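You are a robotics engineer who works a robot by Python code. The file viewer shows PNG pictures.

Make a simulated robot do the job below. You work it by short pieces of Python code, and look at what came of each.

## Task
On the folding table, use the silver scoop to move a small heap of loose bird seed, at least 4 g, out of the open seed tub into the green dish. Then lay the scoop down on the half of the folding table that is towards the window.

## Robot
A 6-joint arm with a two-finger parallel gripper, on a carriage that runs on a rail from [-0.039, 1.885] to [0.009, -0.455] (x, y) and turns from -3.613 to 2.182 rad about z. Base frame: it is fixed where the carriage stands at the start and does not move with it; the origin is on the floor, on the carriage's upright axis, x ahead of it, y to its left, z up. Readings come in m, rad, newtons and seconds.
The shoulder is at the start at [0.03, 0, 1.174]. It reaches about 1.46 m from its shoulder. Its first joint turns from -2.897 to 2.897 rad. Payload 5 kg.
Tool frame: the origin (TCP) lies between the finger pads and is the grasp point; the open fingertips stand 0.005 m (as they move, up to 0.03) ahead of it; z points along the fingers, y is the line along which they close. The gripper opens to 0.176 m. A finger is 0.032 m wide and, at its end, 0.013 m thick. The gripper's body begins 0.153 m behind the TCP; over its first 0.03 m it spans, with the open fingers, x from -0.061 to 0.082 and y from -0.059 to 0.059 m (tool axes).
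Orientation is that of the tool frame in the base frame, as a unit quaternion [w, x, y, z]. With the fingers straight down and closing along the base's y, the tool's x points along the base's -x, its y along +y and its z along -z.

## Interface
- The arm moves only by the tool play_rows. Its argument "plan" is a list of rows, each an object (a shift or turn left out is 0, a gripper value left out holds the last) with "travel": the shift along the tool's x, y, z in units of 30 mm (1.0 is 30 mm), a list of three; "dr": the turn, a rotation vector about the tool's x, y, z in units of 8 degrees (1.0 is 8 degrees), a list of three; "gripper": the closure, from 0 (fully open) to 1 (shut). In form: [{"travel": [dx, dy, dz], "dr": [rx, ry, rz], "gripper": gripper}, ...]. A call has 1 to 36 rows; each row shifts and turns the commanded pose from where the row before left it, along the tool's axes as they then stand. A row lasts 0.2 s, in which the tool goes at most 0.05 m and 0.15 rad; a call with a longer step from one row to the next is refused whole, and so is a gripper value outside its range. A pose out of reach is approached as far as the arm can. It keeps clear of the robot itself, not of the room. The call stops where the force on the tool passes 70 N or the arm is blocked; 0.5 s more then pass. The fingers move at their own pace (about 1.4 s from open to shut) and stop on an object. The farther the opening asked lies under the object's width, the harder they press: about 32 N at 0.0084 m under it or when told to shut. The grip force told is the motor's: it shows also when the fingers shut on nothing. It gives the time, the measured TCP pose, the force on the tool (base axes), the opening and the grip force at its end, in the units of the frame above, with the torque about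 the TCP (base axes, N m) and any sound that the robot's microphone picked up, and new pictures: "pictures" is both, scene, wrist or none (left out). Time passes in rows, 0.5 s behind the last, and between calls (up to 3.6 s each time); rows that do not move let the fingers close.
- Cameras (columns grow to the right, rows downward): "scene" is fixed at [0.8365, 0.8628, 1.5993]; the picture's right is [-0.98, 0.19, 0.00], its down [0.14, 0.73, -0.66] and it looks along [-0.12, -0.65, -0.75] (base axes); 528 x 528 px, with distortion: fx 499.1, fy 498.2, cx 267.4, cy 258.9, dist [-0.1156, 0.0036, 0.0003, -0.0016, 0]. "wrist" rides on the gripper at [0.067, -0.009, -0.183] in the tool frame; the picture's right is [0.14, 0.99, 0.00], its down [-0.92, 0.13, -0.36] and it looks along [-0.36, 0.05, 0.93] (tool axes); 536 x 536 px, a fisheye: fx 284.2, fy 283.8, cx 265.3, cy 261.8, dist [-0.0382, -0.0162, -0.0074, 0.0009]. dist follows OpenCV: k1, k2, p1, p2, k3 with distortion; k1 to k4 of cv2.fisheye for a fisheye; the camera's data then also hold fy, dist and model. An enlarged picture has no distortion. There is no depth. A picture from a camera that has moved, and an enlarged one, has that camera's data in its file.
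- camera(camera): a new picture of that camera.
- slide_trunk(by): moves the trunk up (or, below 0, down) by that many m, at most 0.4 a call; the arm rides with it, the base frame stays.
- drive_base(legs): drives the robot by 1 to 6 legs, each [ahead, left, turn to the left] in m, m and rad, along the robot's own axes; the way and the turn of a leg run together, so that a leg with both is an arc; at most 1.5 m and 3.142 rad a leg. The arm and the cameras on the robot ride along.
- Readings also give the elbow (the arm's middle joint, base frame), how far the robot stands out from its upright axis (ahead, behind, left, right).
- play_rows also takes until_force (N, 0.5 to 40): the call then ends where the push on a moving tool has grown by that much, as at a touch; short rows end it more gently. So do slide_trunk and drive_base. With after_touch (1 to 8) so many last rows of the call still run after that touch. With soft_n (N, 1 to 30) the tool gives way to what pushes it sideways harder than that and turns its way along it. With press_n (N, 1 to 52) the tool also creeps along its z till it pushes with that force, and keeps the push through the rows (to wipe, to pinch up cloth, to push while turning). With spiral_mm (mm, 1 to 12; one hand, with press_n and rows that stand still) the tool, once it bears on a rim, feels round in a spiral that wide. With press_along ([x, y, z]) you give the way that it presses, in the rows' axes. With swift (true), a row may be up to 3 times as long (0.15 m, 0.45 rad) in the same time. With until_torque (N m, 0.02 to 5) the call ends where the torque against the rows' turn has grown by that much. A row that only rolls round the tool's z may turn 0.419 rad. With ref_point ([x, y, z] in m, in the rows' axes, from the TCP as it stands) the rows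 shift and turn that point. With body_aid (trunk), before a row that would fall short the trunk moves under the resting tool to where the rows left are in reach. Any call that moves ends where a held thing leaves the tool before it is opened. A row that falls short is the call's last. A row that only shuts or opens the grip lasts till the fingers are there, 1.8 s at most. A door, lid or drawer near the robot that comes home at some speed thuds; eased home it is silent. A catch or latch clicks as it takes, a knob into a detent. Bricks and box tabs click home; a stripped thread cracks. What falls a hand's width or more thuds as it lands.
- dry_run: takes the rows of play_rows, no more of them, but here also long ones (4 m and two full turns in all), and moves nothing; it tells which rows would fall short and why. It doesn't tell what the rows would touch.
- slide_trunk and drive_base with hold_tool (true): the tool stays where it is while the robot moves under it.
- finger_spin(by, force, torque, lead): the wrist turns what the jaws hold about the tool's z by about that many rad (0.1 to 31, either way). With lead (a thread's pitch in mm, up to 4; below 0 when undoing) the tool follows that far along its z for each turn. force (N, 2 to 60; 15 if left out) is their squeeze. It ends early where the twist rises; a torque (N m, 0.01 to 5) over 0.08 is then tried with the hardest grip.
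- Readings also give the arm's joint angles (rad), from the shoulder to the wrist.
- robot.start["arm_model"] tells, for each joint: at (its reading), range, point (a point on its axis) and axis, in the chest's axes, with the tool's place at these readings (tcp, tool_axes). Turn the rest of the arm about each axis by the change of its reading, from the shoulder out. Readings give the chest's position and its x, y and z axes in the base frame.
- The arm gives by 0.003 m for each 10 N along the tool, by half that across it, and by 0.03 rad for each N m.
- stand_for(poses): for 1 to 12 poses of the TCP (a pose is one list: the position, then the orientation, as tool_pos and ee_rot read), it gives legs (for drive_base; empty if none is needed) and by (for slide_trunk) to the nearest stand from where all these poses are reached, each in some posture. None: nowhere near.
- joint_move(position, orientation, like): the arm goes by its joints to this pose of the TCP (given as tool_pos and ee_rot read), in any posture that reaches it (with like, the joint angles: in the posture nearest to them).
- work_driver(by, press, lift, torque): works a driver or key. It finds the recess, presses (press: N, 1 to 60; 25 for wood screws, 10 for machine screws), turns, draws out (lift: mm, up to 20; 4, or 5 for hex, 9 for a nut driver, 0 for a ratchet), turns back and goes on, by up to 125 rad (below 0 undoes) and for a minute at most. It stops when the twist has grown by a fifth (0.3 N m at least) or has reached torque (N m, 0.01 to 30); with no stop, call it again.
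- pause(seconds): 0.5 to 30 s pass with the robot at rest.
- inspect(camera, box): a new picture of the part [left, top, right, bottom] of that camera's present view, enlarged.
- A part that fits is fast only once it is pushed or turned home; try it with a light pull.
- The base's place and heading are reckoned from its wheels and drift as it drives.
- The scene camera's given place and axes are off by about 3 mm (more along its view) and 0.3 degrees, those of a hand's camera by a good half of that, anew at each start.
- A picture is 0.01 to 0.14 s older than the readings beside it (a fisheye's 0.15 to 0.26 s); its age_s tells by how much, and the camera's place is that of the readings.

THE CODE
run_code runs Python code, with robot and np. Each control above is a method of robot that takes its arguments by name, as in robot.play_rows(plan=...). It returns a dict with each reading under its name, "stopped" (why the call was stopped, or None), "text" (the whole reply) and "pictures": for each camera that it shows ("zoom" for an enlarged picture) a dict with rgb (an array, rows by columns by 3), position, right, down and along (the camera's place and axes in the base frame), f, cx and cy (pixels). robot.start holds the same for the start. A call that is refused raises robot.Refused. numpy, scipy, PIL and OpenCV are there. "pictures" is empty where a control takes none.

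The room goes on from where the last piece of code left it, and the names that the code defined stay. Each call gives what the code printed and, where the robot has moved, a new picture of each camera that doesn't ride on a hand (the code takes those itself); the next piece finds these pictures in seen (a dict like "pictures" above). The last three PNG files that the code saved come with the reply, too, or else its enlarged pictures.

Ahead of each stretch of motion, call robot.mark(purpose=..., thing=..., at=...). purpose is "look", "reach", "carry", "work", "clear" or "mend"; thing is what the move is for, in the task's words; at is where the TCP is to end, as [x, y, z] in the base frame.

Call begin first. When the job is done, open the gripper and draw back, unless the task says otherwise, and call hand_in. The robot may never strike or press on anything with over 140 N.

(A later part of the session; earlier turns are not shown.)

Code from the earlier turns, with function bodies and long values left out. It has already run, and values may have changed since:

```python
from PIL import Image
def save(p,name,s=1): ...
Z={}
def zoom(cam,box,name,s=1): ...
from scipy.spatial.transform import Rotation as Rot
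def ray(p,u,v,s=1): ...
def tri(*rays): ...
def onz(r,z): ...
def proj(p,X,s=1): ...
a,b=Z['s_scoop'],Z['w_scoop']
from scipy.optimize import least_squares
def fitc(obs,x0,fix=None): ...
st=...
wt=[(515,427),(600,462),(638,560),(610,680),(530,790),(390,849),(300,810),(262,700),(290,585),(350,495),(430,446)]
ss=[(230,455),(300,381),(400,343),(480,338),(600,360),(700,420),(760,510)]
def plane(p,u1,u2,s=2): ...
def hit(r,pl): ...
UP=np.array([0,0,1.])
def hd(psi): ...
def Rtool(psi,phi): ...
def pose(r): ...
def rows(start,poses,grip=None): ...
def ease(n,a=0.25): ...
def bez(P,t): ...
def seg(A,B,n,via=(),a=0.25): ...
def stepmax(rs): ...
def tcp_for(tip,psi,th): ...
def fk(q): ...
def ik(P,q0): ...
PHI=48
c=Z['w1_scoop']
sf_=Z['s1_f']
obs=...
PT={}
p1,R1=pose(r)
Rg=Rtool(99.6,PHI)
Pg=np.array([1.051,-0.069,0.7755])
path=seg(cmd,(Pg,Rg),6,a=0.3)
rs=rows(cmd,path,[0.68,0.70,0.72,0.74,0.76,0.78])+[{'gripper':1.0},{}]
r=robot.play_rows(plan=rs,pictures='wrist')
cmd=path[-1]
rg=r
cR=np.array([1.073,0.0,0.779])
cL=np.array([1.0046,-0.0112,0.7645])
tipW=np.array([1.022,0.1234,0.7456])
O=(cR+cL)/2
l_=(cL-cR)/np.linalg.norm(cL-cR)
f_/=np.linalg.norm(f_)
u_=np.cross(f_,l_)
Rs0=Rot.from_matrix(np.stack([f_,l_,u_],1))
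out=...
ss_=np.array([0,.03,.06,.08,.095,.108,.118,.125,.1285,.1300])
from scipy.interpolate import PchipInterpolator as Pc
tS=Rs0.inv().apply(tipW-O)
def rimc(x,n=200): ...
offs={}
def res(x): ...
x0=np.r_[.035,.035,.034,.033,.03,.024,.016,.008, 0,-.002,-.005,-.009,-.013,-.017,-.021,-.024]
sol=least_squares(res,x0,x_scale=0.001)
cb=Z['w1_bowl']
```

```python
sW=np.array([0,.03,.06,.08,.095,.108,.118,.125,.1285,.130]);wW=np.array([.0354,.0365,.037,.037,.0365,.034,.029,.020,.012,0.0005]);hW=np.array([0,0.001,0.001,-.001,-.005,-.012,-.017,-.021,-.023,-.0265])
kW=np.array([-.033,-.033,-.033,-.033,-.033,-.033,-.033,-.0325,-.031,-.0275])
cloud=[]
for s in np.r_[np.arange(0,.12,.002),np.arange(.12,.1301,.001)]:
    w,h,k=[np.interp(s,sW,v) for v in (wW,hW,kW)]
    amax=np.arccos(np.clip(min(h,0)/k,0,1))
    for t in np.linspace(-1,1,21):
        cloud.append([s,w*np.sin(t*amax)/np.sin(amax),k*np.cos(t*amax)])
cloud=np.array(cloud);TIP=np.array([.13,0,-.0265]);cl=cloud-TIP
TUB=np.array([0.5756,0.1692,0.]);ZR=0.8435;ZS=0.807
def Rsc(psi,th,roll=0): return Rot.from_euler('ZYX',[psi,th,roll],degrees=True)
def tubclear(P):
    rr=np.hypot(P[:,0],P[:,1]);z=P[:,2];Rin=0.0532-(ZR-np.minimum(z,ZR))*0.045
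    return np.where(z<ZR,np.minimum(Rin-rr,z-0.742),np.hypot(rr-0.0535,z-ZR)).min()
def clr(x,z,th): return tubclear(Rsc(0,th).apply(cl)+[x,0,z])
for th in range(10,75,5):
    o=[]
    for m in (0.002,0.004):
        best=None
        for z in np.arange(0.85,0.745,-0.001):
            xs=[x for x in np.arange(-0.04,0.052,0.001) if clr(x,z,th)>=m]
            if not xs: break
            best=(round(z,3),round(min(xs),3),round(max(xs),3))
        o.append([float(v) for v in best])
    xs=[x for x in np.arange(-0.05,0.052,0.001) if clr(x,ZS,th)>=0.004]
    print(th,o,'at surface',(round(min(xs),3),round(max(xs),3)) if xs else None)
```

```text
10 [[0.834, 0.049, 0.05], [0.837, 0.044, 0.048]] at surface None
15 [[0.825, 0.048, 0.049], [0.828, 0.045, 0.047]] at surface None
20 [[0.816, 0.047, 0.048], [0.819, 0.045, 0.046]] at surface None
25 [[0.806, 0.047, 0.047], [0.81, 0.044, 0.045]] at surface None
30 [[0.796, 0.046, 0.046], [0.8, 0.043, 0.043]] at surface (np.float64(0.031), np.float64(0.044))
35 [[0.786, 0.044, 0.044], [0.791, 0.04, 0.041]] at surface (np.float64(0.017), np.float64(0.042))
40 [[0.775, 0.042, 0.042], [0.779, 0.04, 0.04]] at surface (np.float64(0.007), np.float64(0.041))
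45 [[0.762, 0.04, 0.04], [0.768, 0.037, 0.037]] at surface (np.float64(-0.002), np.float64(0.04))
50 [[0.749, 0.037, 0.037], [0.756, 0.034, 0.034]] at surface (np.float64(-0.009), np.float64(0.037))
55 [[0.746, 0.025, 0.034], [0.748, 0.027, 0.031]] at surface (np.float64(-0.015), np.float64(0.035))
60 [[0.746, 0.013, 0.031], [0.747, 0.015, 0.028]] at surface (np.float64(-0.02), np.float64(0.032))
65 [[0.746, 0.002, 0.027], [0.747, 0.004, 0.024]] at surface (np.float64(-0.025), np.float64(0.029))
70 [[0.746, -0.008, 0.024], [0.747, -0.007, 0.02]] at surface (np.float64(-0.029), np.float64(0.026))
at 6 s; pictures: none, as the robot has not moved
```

```python
pG,RG=pose(rg)
tip_t=RG.inv().apply(O+Rs0.apply(TIP)-pG);R_ts=RG.inv()*Rs0
def tool_for(tip,Rs):
    R=Rs*R_ts.inv();return np.array(tip)-R.apply(tip_t),R
def scoop_of(P): return P[0]+P[1].apply(tip_t),P[1]*R_ts
DISH=np.array([0.6454,-0.0042,0])
for psi in (120,135,145):
    d=hd(psi);q=rg['joint angles'];print(psi)
    for tip,th in [(TUB+[0,0,.87],50),(TUB+.03*d+[0,0,.775],46),(TUB+.04*d+[0,0,.91],-15),(DISH+[0,0,.83],0),(DISH+[0,0,.77],40),(DISH+[0,0,.77],60),(DISH+[0,0,.77],75)]:
        q,e=ik(tool_for(tip,Rsc(psi,th)),q);print('  ',th,q)
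A=scoop_of(cmd);B=(np.array([0.985,0.125,0.875]),Rsc(103,0,-6))
sp=seg(A,B,8,via=[A[0]+[0,0,0.09]],a=0.3);path=[tool_for(*s) for s in sp]
rs=rows(cmd,path);print(stepmax(rs));d=robot.dry_run(plan=rs)['text'];print(d)
if d.startswith('every'):
    robot.mark(purpose='carry',thing='silver scoop',at=path[-1][0].tolist())
    r=robot.play_rows(plan=rs);print(r['text']);cmd=path[-1];print(cmd[0],(pose(r)[1].inv()*cmd[1]).as_rotvec())
    zoom('wrist',[170,90,370,290],'w3_scoop',2)
```

```text
120
   50 [-0.1745  0.4779  0.      2.0593 -0.0981  0.7284  1.4528]
   46 [-0.1679  0.6174  0.      2.1068 -0.0022  0.5627  1.3661]
   -15 [0.2387 1.0776 0.     1.6218 0.584  1.4809 0.4846]
   0 [0.3924 1.1371 0.     1.2944 0.3542 1.5162 0.5737]
   40 [0.1796 0.7435 0.     1.8462 0.0412 0.7562 0.9766]
   60 [-0.0218  0.6134  0.      2.0697 -0.4742  0.5364  1.6535]
   75 [-0.2127  0.5945  0.      2.1913 -0.9808  0.5827  2.3378]
135
   50 [-0.2079  0.4952  0.      2.0226 -0.1364  0.7322  1.2536]
   46 [-0.2022  0.6317  0.      2.0673 -0.0612  0.5848  1.1901]
   -15 [0.1288 1.1404 0.     1.4192 0.4512 1.639  0.489 ]
   0 [0.2865 1.2092 0.     1.0989 0.2407 1.6658 0.5058]
   40 [ 0.1249  0.766   0.      1.7869 -0.0196  0.7941  0.8175]
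   60 [-0.0381  0.6084  0.      2.0828 -0.5319  0.4772  1.4672]
   75 [-0.2073  0.5694  0.      2.2669 -1.245   0.4829  2.351 ]
145
   50 [-0.2325  0.5038  0.      2.0044 -0.1588  0.7287  1.1208]
   46 [-0.2275  0.6389  0.      2.0475 -0.0975  0.5921  1.0721]
   -15 [0.054  1.182  0.     1.2955 0.3677 1.7374 0.4681]
   0 [0.2147 1.252  0.     0.9871 0.1657 1.7493 0.4424]
   40 [ 0.0863  0.7765  0.      1.7594 -0.0574  0.8081  0.7102]
   60 [-0.0477  0.604   0.      2.0946 -0.5643  0.4337  1.3377]
   75 [-0.1943  0.5544  0.      2.3143 -1.4663  0.4238  2.397 ]
(np.float64(0.02709393922962454), np.float64(0.020819312446919966))
every row is in reach
time_s: 8.3
tool_pos: [1.0263, -0.0647, 0.9068]
ee_rot: [-0.346, 0.585, 0.7, 0.219]
wrist_force: [-0.1, 0.6, -2.0]
torque: [-0.12, -0.03, 0.0]
opening: 0.0221
finger_force: 31.2
joint angles: [0.274, 1.431, 0.0, 0.428, 0.689, 1.78, 1.087]
elbow: [0.6539, -0.1744, 1.2174]
joints allow a turn about the tool's z of: [1.92, -4.014]
trunk travel left (down, up): [-0.141, 0.209]
robot x, y, heading: [0.001, 0.0029, 0.002]
stands out: [1.161, 0.247, 2.118, 0.687]
chest position: [0.0009, 0.0009, 1.1718]
chest axes: [[1.0, -0.0001, -0.0001], [0.0001, 1.0, 0.0], [0.0001, 0.0, 1.0]]
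[ 1.0262 -0.064   0.906 ] [ 0.0051  0.0021 -0.0029]
w3_scoop (536, 536, 3) {'position': array([ 1.0541, -0.1529,  1.0797]), 'right': array([0.9502, 0.3118, 0.003 ]), 'down': array([ 0.279 , -0.8459, -0.4545]), 'along': array([-0.1391,  0.4326, -0.8907]), 'f': 609.9, 'cx': 253.4, 'cy': 467.6, 'age_s': 0.213}
at 8 s; pictures: scene, w3_scoop.png
```

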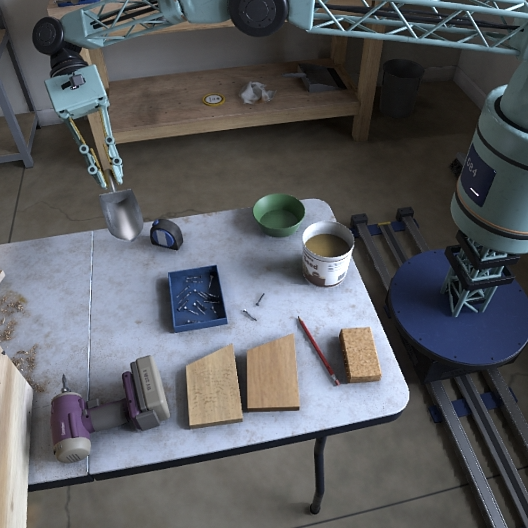

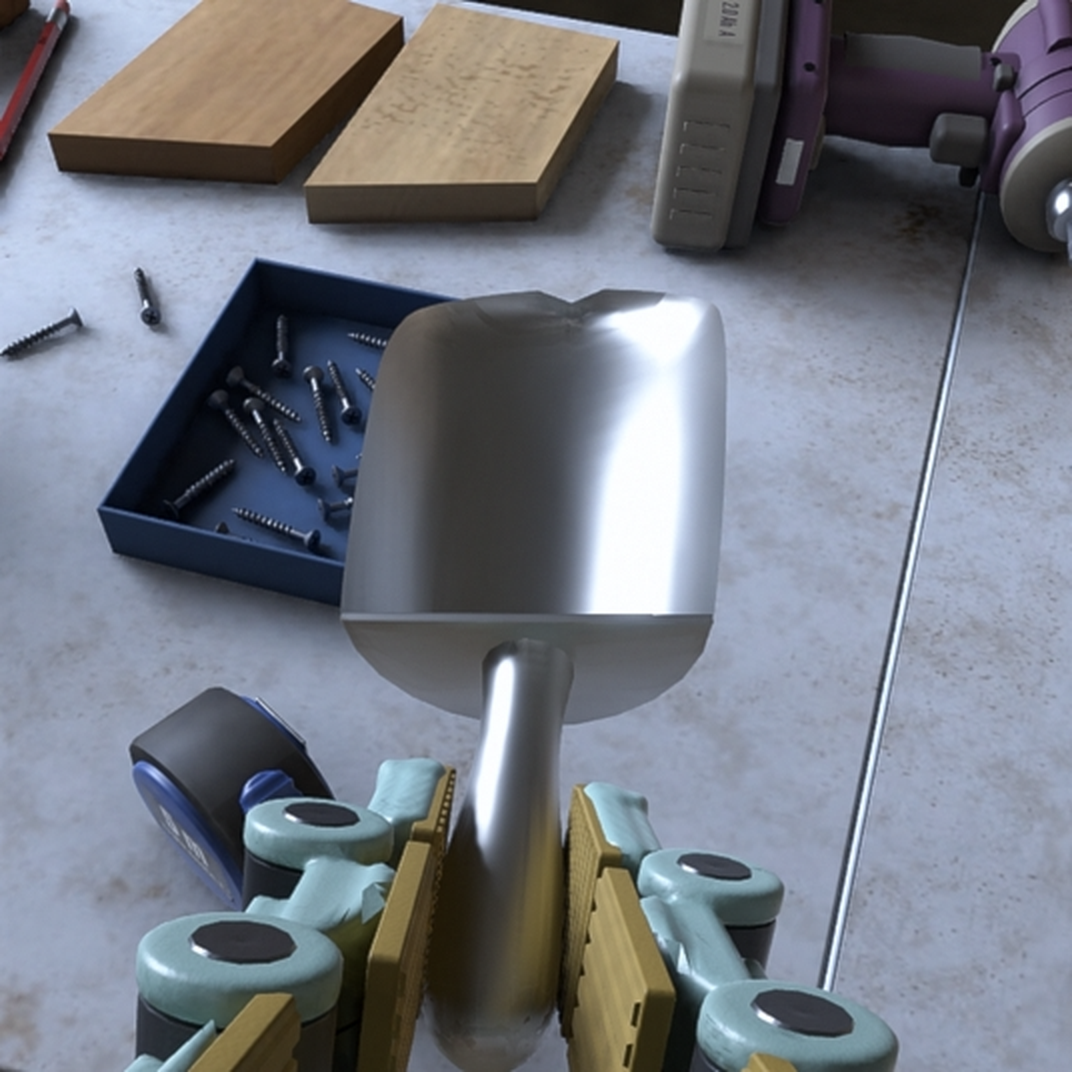

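```python
PSI=135;D=hd(PSI);Lft=hd(PSI+90)
A=scoop_of(cmd);B=(TUB+0.0*D+[0,0,0.856],Rsc(PSI,50))
sp=seg(A,B,17,via=[[0.80,0.13,0.90],[0.60,0.145,0.90]],a=0.25);path=[tool_for(*s) for s in sp]
print([round(tubclear(s[1].apply(cl)+s[0]-TUB),3) for s in sp])
rs=rows(cmd,path);print(stepmax(rs));d=robot.dry_run(plan=rs)['text'];print(d)
from PIL import ImageDraw
def circ(c,z,R): t=np.linspace(0,2*np.pi,48);return np.stack([c[0]+R*np.cos(t),c[1]+R*np.sin(t),z+0*t],1)
rimpts=np.array([[s,sg*np.interp(s,sW,wW),np.interp(s,sW,hW)] for s in np.r_[np.arange(0,.12,.01),.118,.125,.1285,.13] for sg in (1,-1)])-TIP
def overlay(name,rr):
    p=Z[name];im=Image.open(name+'.png');dr=ImageDraw.Draw(im);t,Rs=scoop_of(pose(rr))
    for P,col in [(circ(TUB,ZR,.054),'red'),(circ(DISH,.7776,.0636),'red'),(Rs.apply(rimpts)+t,'lime')]:
        for u,v in proj(p,P,2): dr.ellipse([u-2,v-2,u+2,v+2],fill=col)
    im.save(name+'.png')
if d.startswith('every'):
    robot.mark(purpose='carry',thing='silver scoop to the seed tub',at=path[-1][0].tolist())
    r=robot.play_rows(plan=rs);print(r['text']);cmd=path[-1];print(cmd[0],(pose(r)[1].inv()*cmd[1]).as_rotvec(),scoop_of(pose(r))[0]-B[0])
    zoom('wrist',[170,90,370,290],'w4',2);overlay('w4',r)
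    zoom('scene',[250,160,380,290],'s4',2);overlay('s4',r)
```

```text
[np.float64(0.331), np.float64(0.317), np.float64(0.293), np.float64(0.259), np.float64(0.219), np.float64(0.18), np.float64(0.144), np.float64(0.112), np.float64(0.082), np.float64(0.059), np.float64(0.042), np.float64(0.034), np.float64(0.036), np.float64(0.039), np.float64(0.039), np.float64(0.038), np.float64(0.037)]
(np.float64(0.04210897186426791), np.float64(0.07891456687259779))
every row is in reach
time_s: 12.1
tool_pos: [0.6475, 0.0991, 1.0247]
ee_rot: [-0.014, 0.452, 0.89, -0.065]
wrist_force: [-0.4, 1.1, -1.6]
torque: [-0.07, -0.01, 0.02]
opening: 0.0221
finger_force: 31.6
joint angles: [-0.202, 0.51, 0.0, 2.033, -0.131, 0.707, 1.246]
elbow: [0.3826, 0.0711, 1.7155]
joints allow a turn about the tool's z of: [1.745, -4.189]
trunk travel left (down, up): [-0.141, 0.209]
robot x, y, heading: [0.001, 0.0029, 0.002]
stands out: [0.743, 0.247, 2.118, 0.687]
chest position: [0.0008, 0.0009, 1.1718]
chest axes: [[1.0, 0.0, 0.0], [0.0, 1.0, 0.0], [0.0, 0.0, 1.0]]
[0.6473 0.0987 1.0241] [ 0.0032 -0.0067 -0.0002] [0.     0.0016 0.0012]
w4 (536, 536, 3) {'position': array([0.6157, 0.1644, 1.2055]), 'right': array([ 0.712 ,  0.6896, -0.1321]), 'down': array([ 0.6802, -0.6306,  0.3736]), 'along': array([ 0.1744, -0.3559, -0.9182]), 'f': 609.9, 'cx': 253.4, 'cy': 467.6, 'age_s': 0.204}
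s4 (528, 528, 3) {'position': array([0.8365, 0.8628, 1.5993]), 'right': array([-0.9826,  0.1856,  0.    ]), 'down': array([ 0.1386,  0.7339, -0.6649]), 'along': array([-0.1234, -0.6534, -0.7469]), 'f': 2001.3, 'cx': 70.4, 'cy': 402.0, 'age_s': 0.042}
at 12 s; pictures: scene, w4.png, s4.png
```

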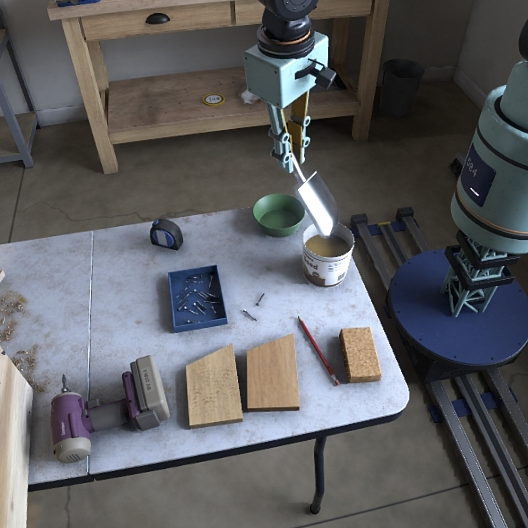

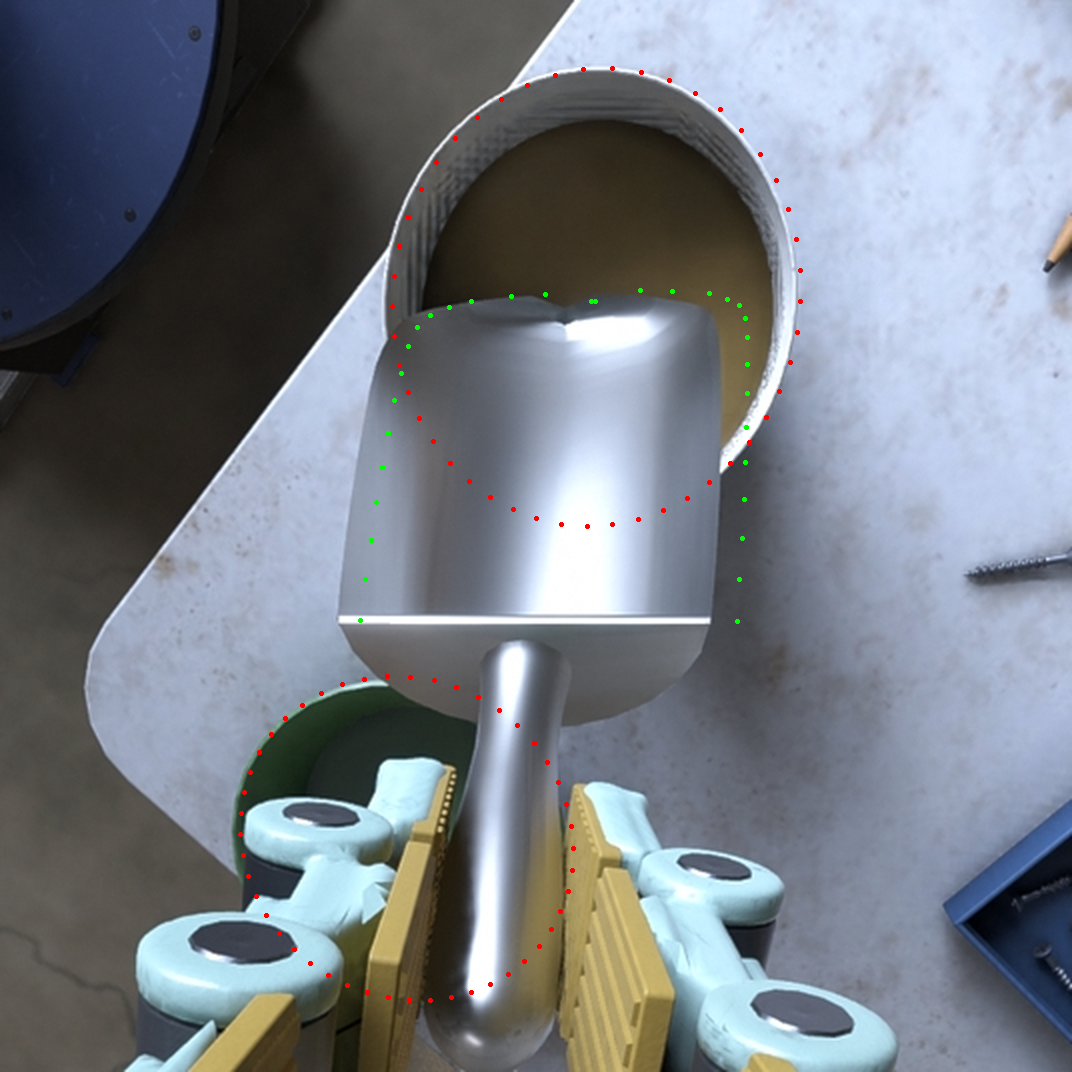

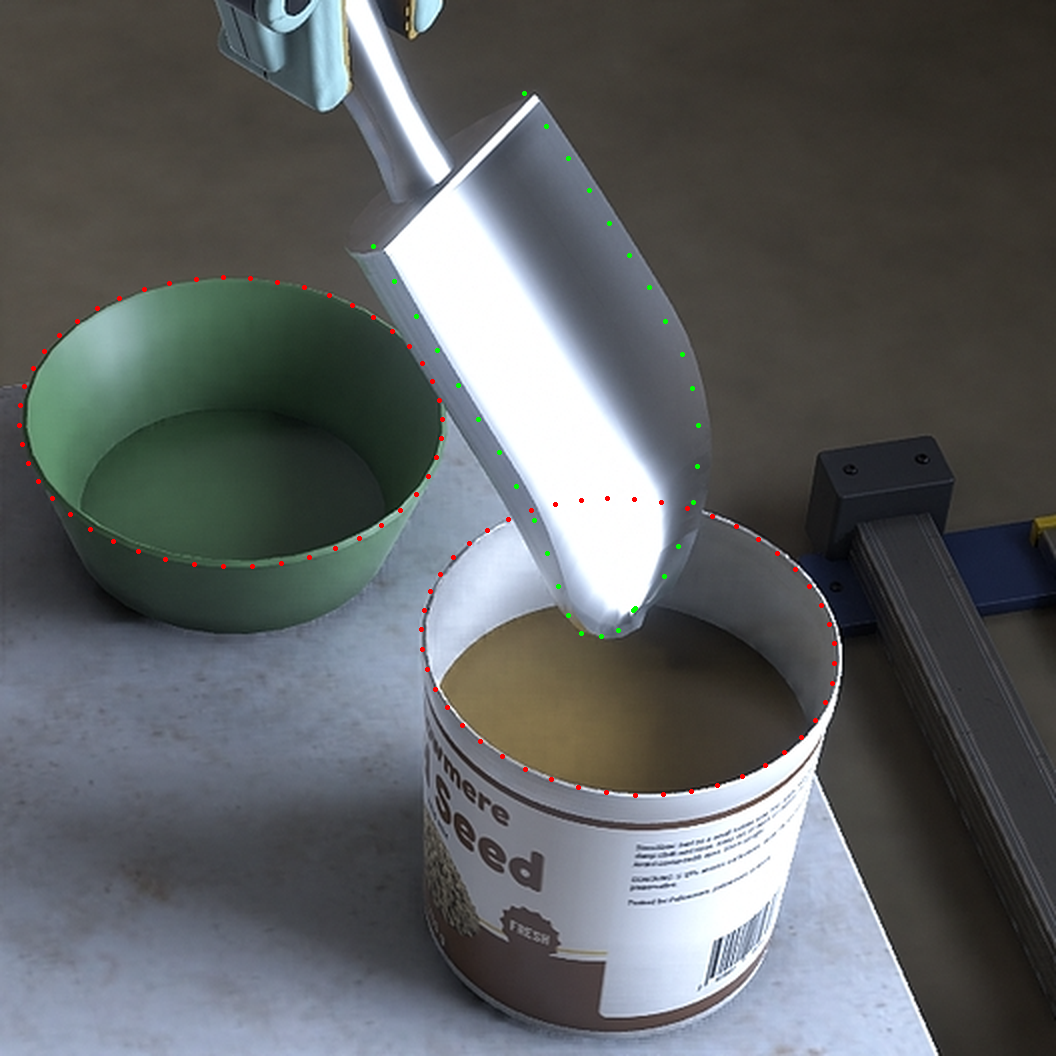

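```python
w4,s4=Z['w4'],Z['s4']
wr=[(385,290),(397,220),(430,152),(480,106),(540,77),(600,67),(665,79),(720,112),(765,172),(792,240),(797,300),(785,372),(755,432),(725,468)]
sr=[(422,640),(440,580),(490,529),(720,517),(790,560),(830,615),(842,665),(820,730),(760,775),(655,796),(560,781),(470,733)]
tb,e=fitc([(w4,wr),(Z['s_tub2'],st)],[.57,.17,.84,.054]);print(tb,e)
print(fitc([(w4,wr),(Z['w_tub'],wt)],[.57,.17,.84,.054]))
print('seed',fitc([(w4,[(425,290),(445,220),(490,160),(545,128),(605,120),(670,135),(730,183),(765,250),(773,320)]),(Z['s_tub2'],ss)],[.57,.17,.81,.051]))
K3=np.array([[0,-.0354,0],[0,.0354,0],TIP])-TIP
def fit_scoop(views,init):
    def f(x):
        P=(Rot.from_rotvec(x[3:])*init[1]).apply(K3)+init[0]+x[:3]
        return np.concatenate([(proj(p,P,2)-np.array(u)).ravel()*w for p,u,w in views])
    s=least_squares(f,np.zeros(6),x_scale=0.01);print('resid',s.fun.round(1))
    return init[0]+s.x[:3],Rot.from_rotvec(s.x[3:])*init[1]
m=scoop_of(pose(r))
ft=fit_scoop([(w4,[(710,621),(338,620),(565,308)],1),(s4,[(384,251),(536,96),(641,614)],1)],m)
print(ft[0],ft[1].as_euler('ZYX',degrees=True),m[0],m[1].as_euler('ZYX',degrees=True))
dd=ft[0]-np.r_[tb[:2],0];print('fwd,left',dd@D,dd@Lft)
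zoom('scene',[295,205,345,255],'s4b',2)
```

```text
[0.5742 0.168  0.8427 0.0547] 0.0009326540631616753
(array([0.5752, 0.168 , 0.8441, 0.0545]), np.float64(0.0017652968918993941))
seed (array([0.5739, 0.1675, 0.8046, 0.0516]), np.float64(0.000610728892247954))
resid [-3.5 -1.2  1.2 -2.   3.7  0.6 -1.3  1.2 -2.3  1.7  1.1 -5.7]
[0.5715 0.1654 0.8515] [135.3825  49.9563   0.8128] [0.5756 0.1708 0.8572] [134.6612  49.6507  -0.3733]
fwd,left 0.00012871402481201666 0.003775621720048652
s4b (528, 528, 3) {'position': array([0.8365, 0.8628, 1.5993]), 'right': array([-0.9826,  0.1856,  0.    ]), 'down': array([ 0.1386,  0.7339, -0.6649]), 'along': array([-0.1234, -0.6534, -0.7469]), 'f': 5232.0, 'cx': -289.5, 'cy': 568.5, 'age_s': 0.042}
at 12 s; pictures: s4b.png
```

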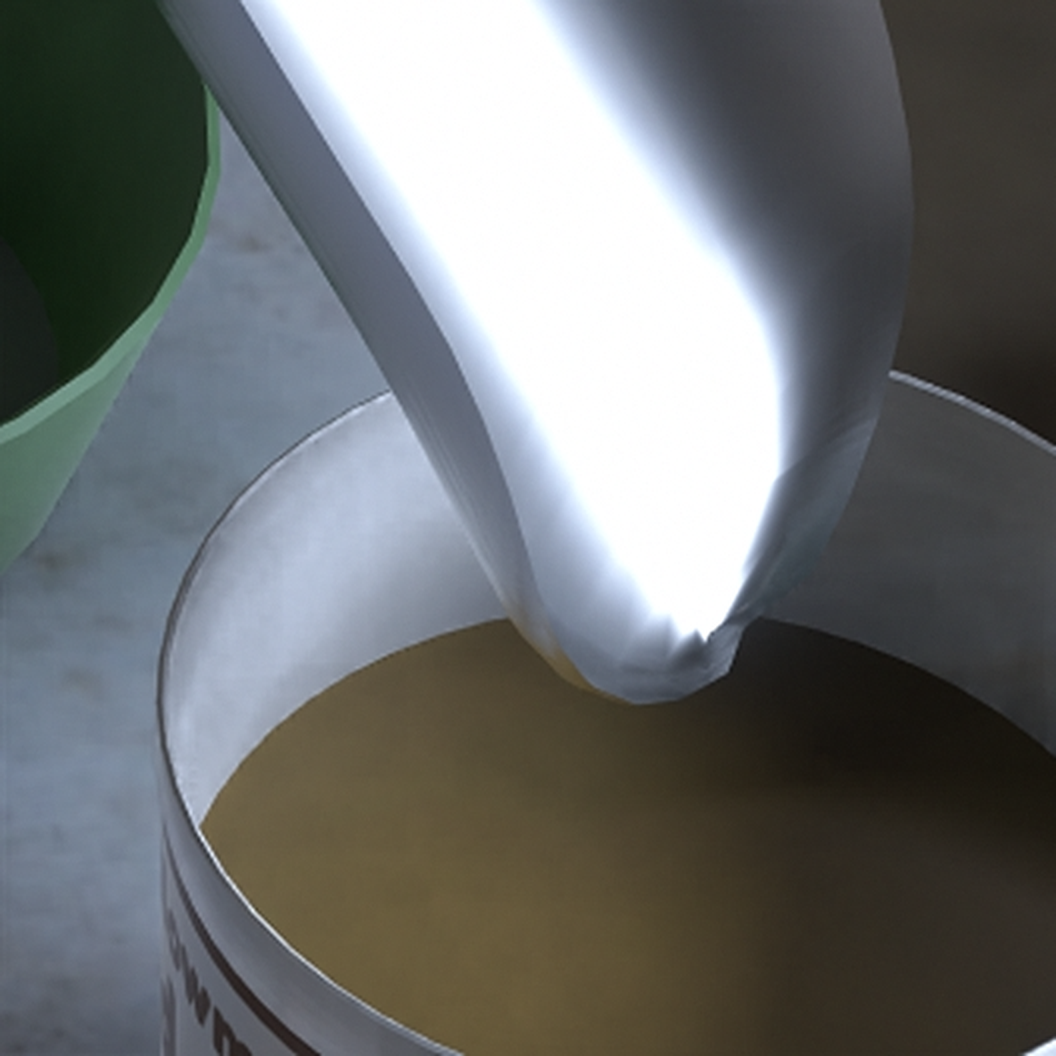

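```python
tip_t=cmd[1].inv().apply(ft[0]-cmd[0]);R_ts=cmd[1].inv()*ft[1]
TUB=np.array([0.5742,0.168,0]);ZR=0.8427;ZS=0.805
def prof(C,keys,n,a=0.2,psi=PSI):
    # keys: forward, left, z, pitch ; spaced by TCP travel
    keys=np.array(keys,float)
    def mk(k): return (C+k[0]*hd(psi)+k[1]*hd(psi+90)+[0,0,k[2]],Rsc(psi,k[3]))
    T=np.array([tool_for(*mk(k))[0] for k in keys]);s=np.r_[0,np.cumsum(np.linalg.norm(np.diff(T,axis=0),axis=1)+np.linalg.norm(np.diff(keys[:,:3],axis=0),axis=1))];s/=s[-1]
    return [mk(k) for k in Pc(s,keys)(ease(n,a))]
sp=prof(TUB,[(0,.0038,.8515,50),(.005,0,.814,50),(.017,0,.791,49),(.031,0,.774,46)],14)
print([round(float(tubclear(s[1].apply(cl)+s[0]-TUB)),4) for s in sp])
path=[tool_for(*s) for s in sp];rs=rows(cmd,path);print(stepmax(rs));d=robot.dry_run(plan=rs)['text'];print(d)
if d.startswith('every'):
    robot.mark(purpose='work',thing='bird seed in the tub',at=path[-1][0].tolist())
    r=robot.play_rows(plan=rs,until_force=4);print(r['text']);cmd=path[-1] if not r['stopped'] else pose(r);print(cmd[0],(pose(r)[1].inv()*cmd[1]).as_rotvec(),scoop_of(pose(r))[0]-sp[-1][0])
    zoom('wrist',[170,90,370,290],'w5',2);overlay('w5',r)
    zoom('scene',[250,160,380,290],'s5',2);overlay('s5',r)
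```

```text
[0.0308, 0.0283, 0.0252, 0.0229, 0.0204, 0.0191, 0.0178, 0.0156, 0.0139, 0.0122, 0.0103, 0.0083, 0.007, 0.0066]
(np.float64(0.007977173426938836), np.float64(0.01799347940902975))
every row is in reach
time_s: 16.3
tool_pos: [0.6365, 0.1123, 0.9393]
ee_rot: [-0.042, 0.447, 0.892, -0.052]
wrist_force: [-0.1, -0.2, -1.7]
torque: [-0.01, 0.03, -0.03]
opening: 0.0221
finger_force: 31.3
joint angles: [-0.202, 0.623, 0.0, 2.072, -0.056, 0.578, 1.18]
elbow: [0.436, 0.0802, 1.6745]
joints allow a turn about the tool's z of: [1.745, -4.189]
trunk travel left (down, up): [-0.141, 0.209]
robot x, y, heading: [0.001, 0.0029, 0.002]
stands out: [0.742, 0.247, 2.118, 0.687]
chest position: [0.001, 0.001, 1.1718]
chest axes: [[1.0, 0.0, -0.0002], [0.0, 1.0, 0.0], [0.0002, 0.0, 1.0]]
[0.6356 0.1142 0.9394] [0.0022 0.001  0.0017] [ 0.0012 -0.0019 -0.0002]
w5 (536, 536, 3) {'position': array([0.6113, 0.1717, 1.1241]), 'right': array([ 0.703 ,  0.7003, -0.1245]), 'down': array([ 0.6969, -0.643 ,  0.3176]), 'along': array([ 0.1423, -0.31  , -0.94  ]), 'f': 609.9, 'cx': 253.4, 'cy': 467.6, 'age_s': 0.216}
s5 (528, 528, 3) {'position': array([0.8365, 0.8628, 1.5993]), 'right': array([-0.9826,  0.1856,  0.    ]), 'down': array([ 0.1386,  0.7339, -0.6649]), 'along': array([-0.1234, -0.6534, -0.7469]), 'f': 2001.3, 'cx': 70.4, 'cy': 402.0, 'age_s': 0.02}
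at 16 s; pictures: scene, w5.png, s5.png
```

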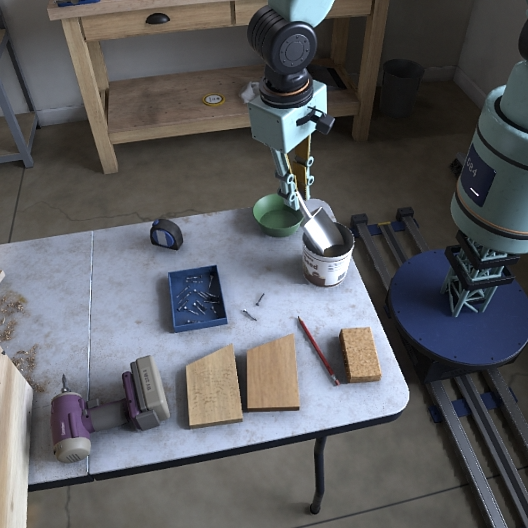

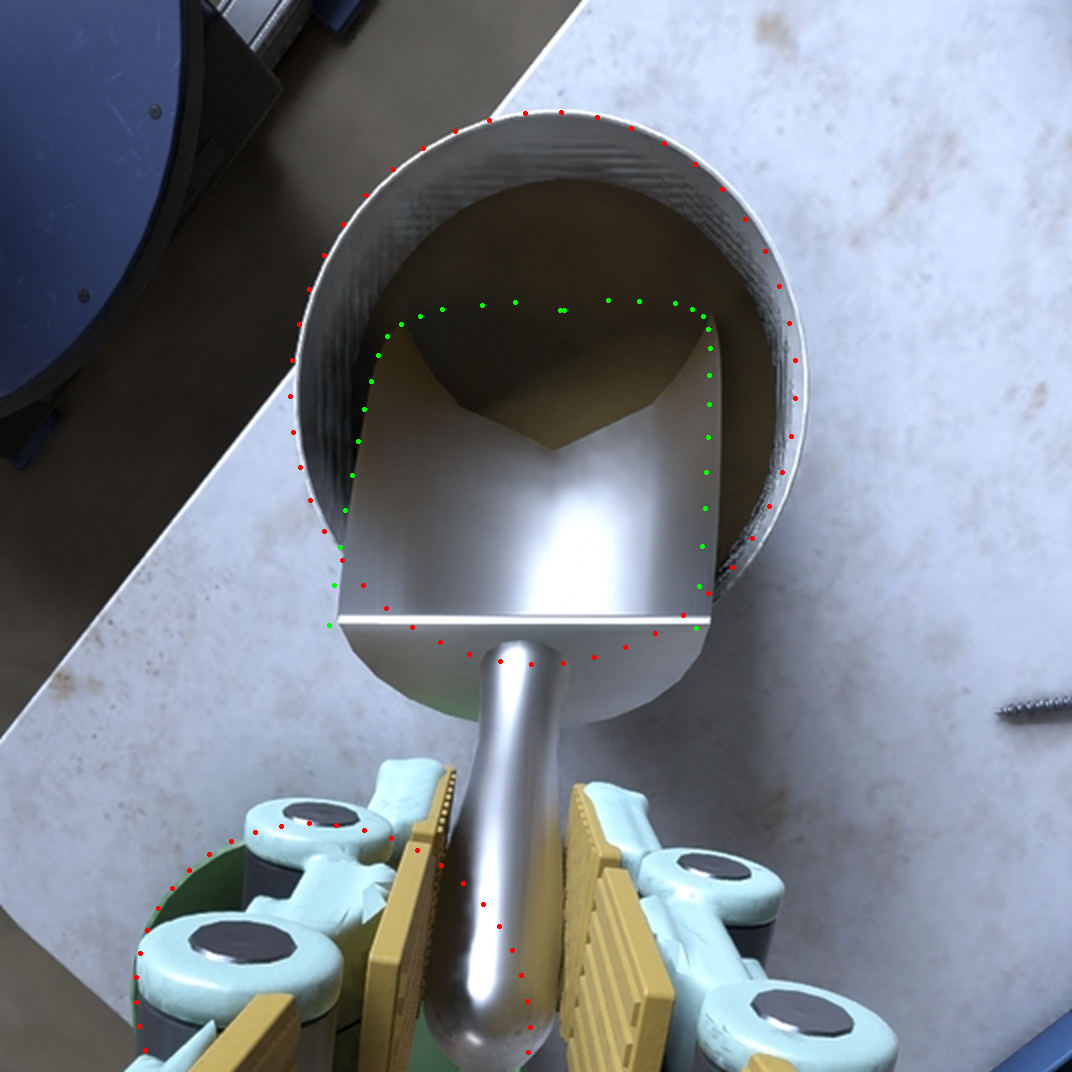

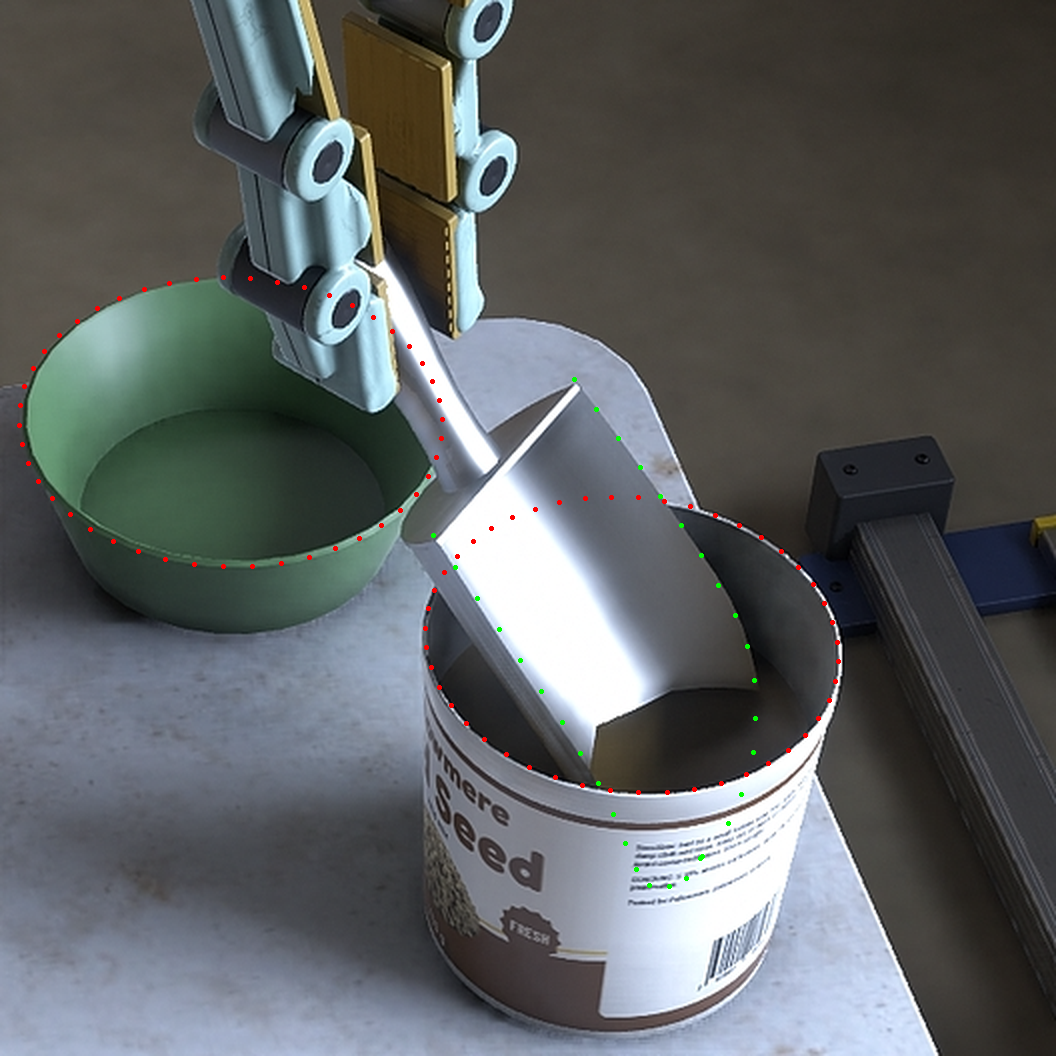

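```python
keys=[(.031,0,.774,46),(.0375,0,.781,40),(.0405,0,.791,35),(.0425,0,.801,30),(.0435,0,.811,25),(.0435,0,.822,20),(.043,0,.843,10),(.041,0,.865,0),(.035,0,.892,-12)]
sp=prof(TUB,keys,24,a=0.15)
print([round(float(tubclear(s[1].apply(cl)+s[0]-TUB)),4) for s in sp])
path=[tool_for(*s) for s in sp];rs=rows(cmd,path);print(stepmax(rs));d=robot.dry_run(plan=rs)['text'];print(d,path[-1][0])
if d.startswith('every'):
    robot.mark(purpose='work',thing='bird seed in the tub',at=path[-1][0].tolist())
    r=robot.play_rows(plan=rs,until_force=4);print(r['text']);cmd=path[-1] if not r['stopped'] else pose(r);print(cmd[0],(pose(r)[1].inv()*cmd[1]).as_rotvec(),scoop_of(pose(r))[0]-sp[-1][0])
    W6=robot.camera(camera='wrist')['pictures']['wrist'];save(W6,'w6full.png',2)
    zoom('wrist',[170,90,370,290],'w6',2);overlay('w6',r)
    zoom('scene',[240,160,370,290],'s6',2);overlay('s6',r)
```

```text
[0.0064, 0.006, 0.0053, 0.0047, 0.0049, 0.0051, 0.005, 0.0052, 0.0055, 0.0062, 0.0069, 0.0077, 0.0084, 0.0095, 0.0108, 0.0123, 0.0139, 0.0155, 0.0173, 0.0191, 0.0209, 0.0222, 0.0231, 0.0233]
(np.float64(0.005605529887467651), np.float64(0.0515678970470201))
every row is in reach [0.6945 0.0553 0.8843]
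time_s: 21.6
tool_pos: [0.6947, 0.0547, 0.8844]
ee_rot: [-0.496, 0.357, 0.784, 0.107]
wrist_force: [0.0, 0.2, -1.4]
torque: [-0.03, -0.05, -0.02]
opening: 0.0221
finger_force: 31.4
joint angles: [0.133, 1.127, 0.0, 1.422, 0.44, 1.597, 0.49]
elbow: [0.6331, -0.0784, 1.4098]
joints allow a turn about the tool's z of: [2.443, -3.491]
trunk travel left (down, up): [-0.141, 0.209]
robot x, y, heading: [0.001, 0.0029, 0.002]
stands out: [1.0, 0.247, 2.118, 0.687]
chest position: [0.0008, 0.001, 1.1718]
chest axes: [[1.0, 0.0, 0.0], [0.0, 1.0, -0.0001], [0.0, 0.0001, 1.0]]
[0.6945 0.0553 0.8843] [0.0002 0.0007 0.0045] [-0.0002 -0.0009  0.0001]
w6 (536, 536, 3) {'position': array([ 0.8005, -0.0172,  1.0334]), 'right': array([ 0.6251,  0.7777, -0.0672]), 'down': array([ 0.5723, -0.515 , -0.6382]), 'along': array([-0.5309,  0.3605, -0.767 ]), 'f': 609.9, 'cx': 253.4, 'cy': 467.6, 'age_s': 0.213}
s6 (528, 528, 3) {'position': array([0.8365, 0.8628, 1.5993]), 'right': array([-0.9826,  0.1856,  0.    ]), 'down': array([ 0.1386,  0.7339, -0.6649]), 'along': array([-0.1234, -0.6534, -0.7469]), 'f': 2005.4, 'cx': 110.8, 'cy': 402.1, 'age_s': 0.051}
at 22 s; pictures: scene, w6full.png, w6.png, s6.png
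```

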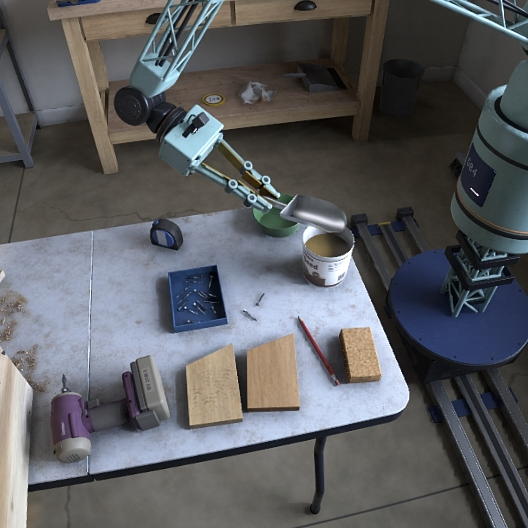

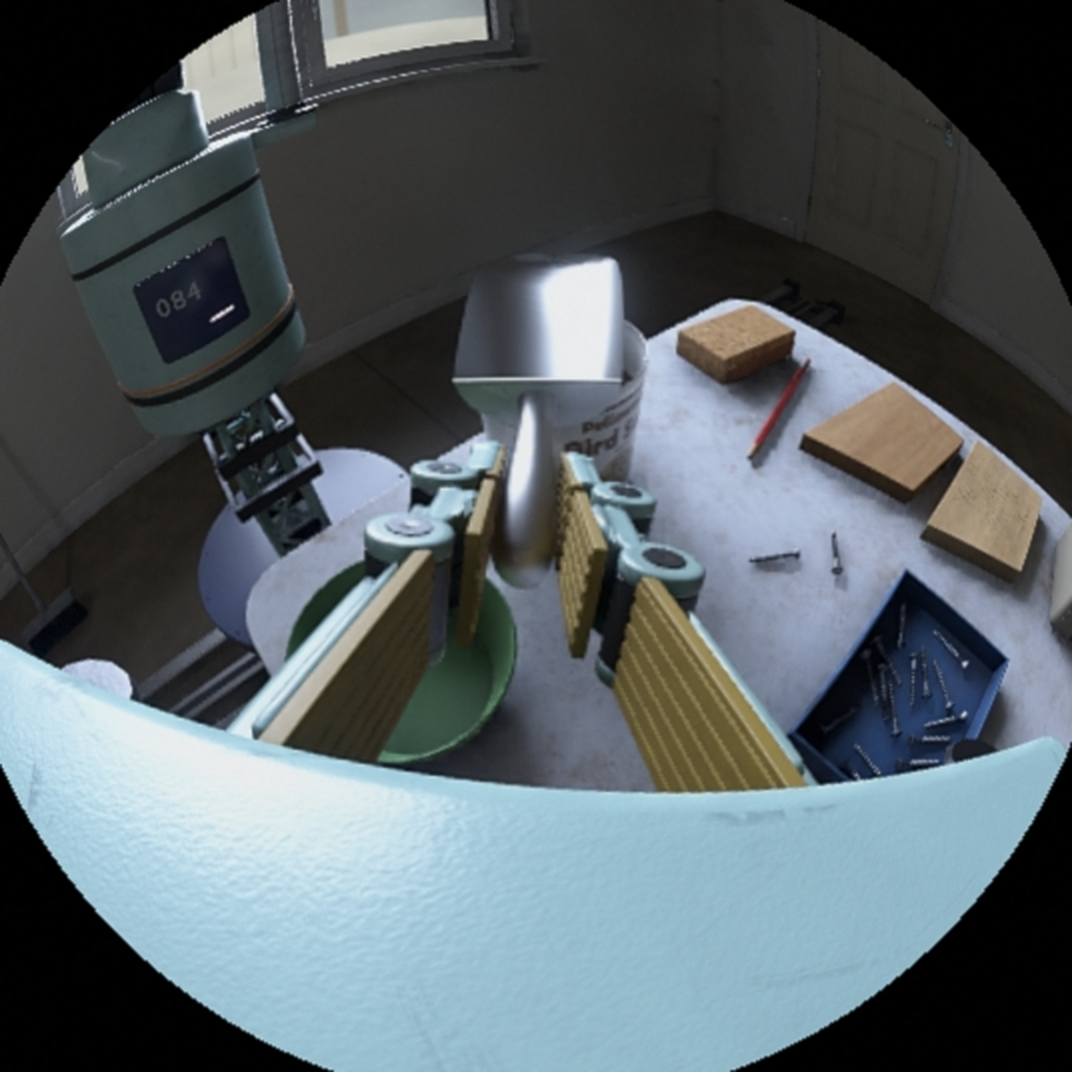

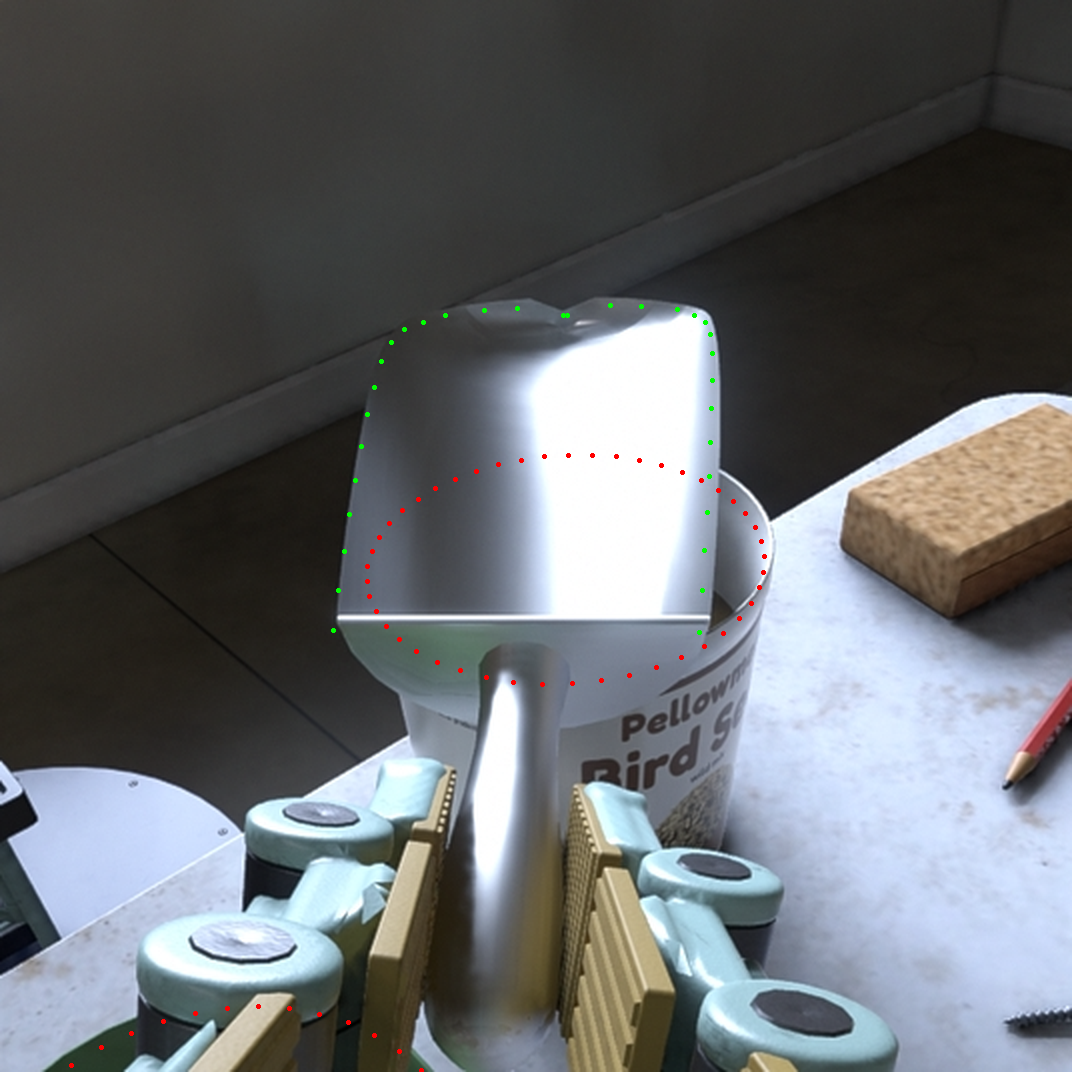

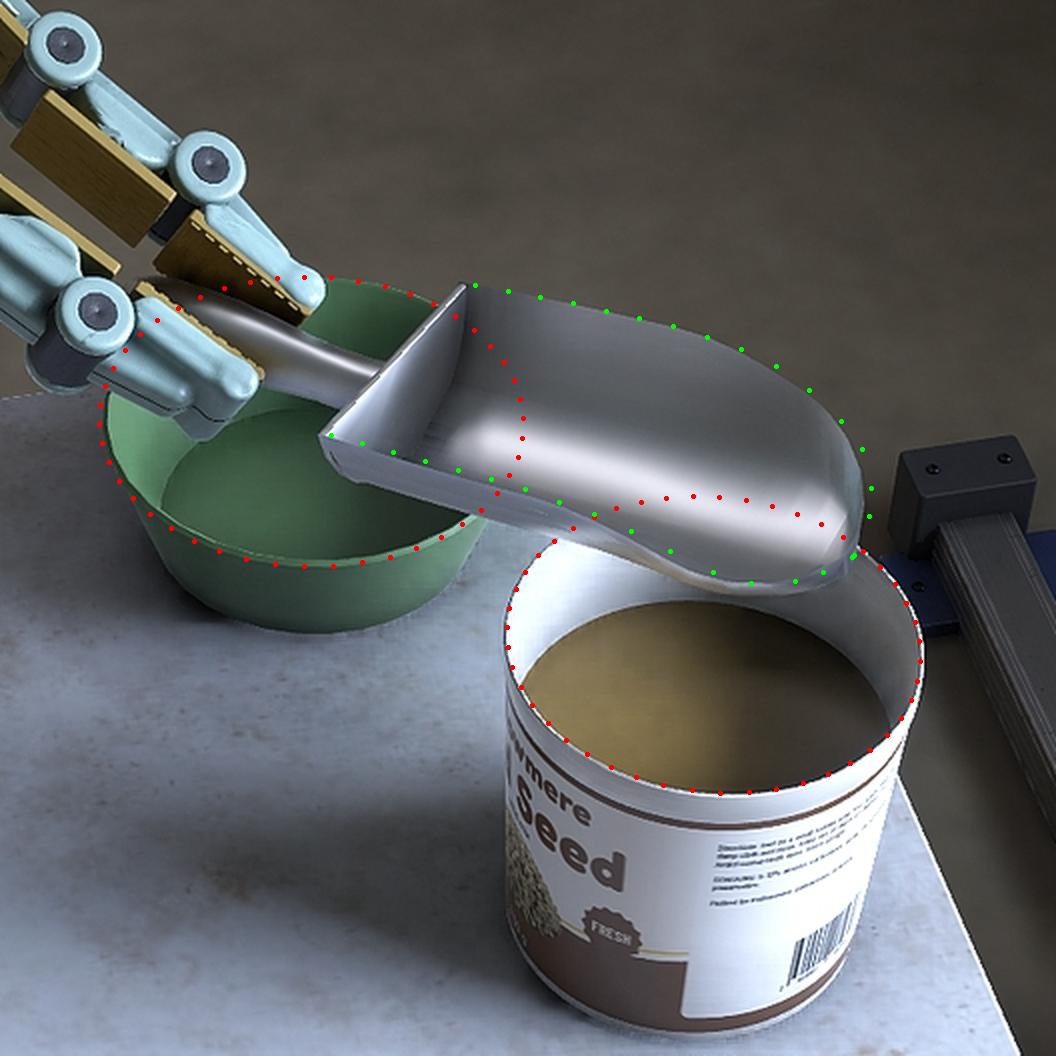

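```python
zoom('scene',[290,205,370,295],'s_tub3',2)
def edge_rows(p,cols,r0,r1):
    im=np.asarray(p['rgb']).astype(float)[:,:,2];o=[]
    for c_ in cols:
        g=-np.diff(im[r0:r1,c_-2:c_+3].mean(1));i=g.argmax();w=g[i-1:i+2].clip(0);o.append(r0+i+(w*[-1,0,1]).sum()/w.sum())
    return np.array(o)
cols=range(170,300,15)
print(edge_rows(Z['s_tub3'],cols,155,200)-edge_rows(Z['s_tub2'],cols,155,200))
zoom('scene',[275,180,355,250],'s6b',2)
for u in [(515,50),(62,215)]:
    o,d=ray(W6,*u,2);print(o+d*(-0.99-o[0])/d[0])
```

```text
s_tub3 (528, 528, 3) {'position': array([0.8365, 0.8628, 1.5993]), 'right': array([-0.9826,  0.1856,  0.    ]), 'down': array([ 0.1386,  0.7339, -0.6649]), 'along': array([-0.1234, -0.6534, -0.7469]), 'f': 2900.9, 'cx': -102.1, 'cy': 316.2, 'age_s': 0.051}
[ 0.0195 -0.0109 -0.0058  0.038   0.0106 -0.0097 -0.0027  0.0112 -0.0035]
s6b (528, 528, 3) {'position': array([0.8365, 0.8628, 1.5993]), 'right': array([-0.9826,  0.1856,  0.    ]), 'down': array([ 0.1386,  0.7339, -0.6649]), 'along': array([-0.1234, -0.6534, -0.7469]), 'f': 3266.4, 'cx': -50.2, 'cy': 553.5, 'age_s': 0.051}
[-0.99    1.346   1.0254]
[-0.99   -0.2823  1.0107]
at 22 s; pictures: s_tub3.png, s6b.png
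```

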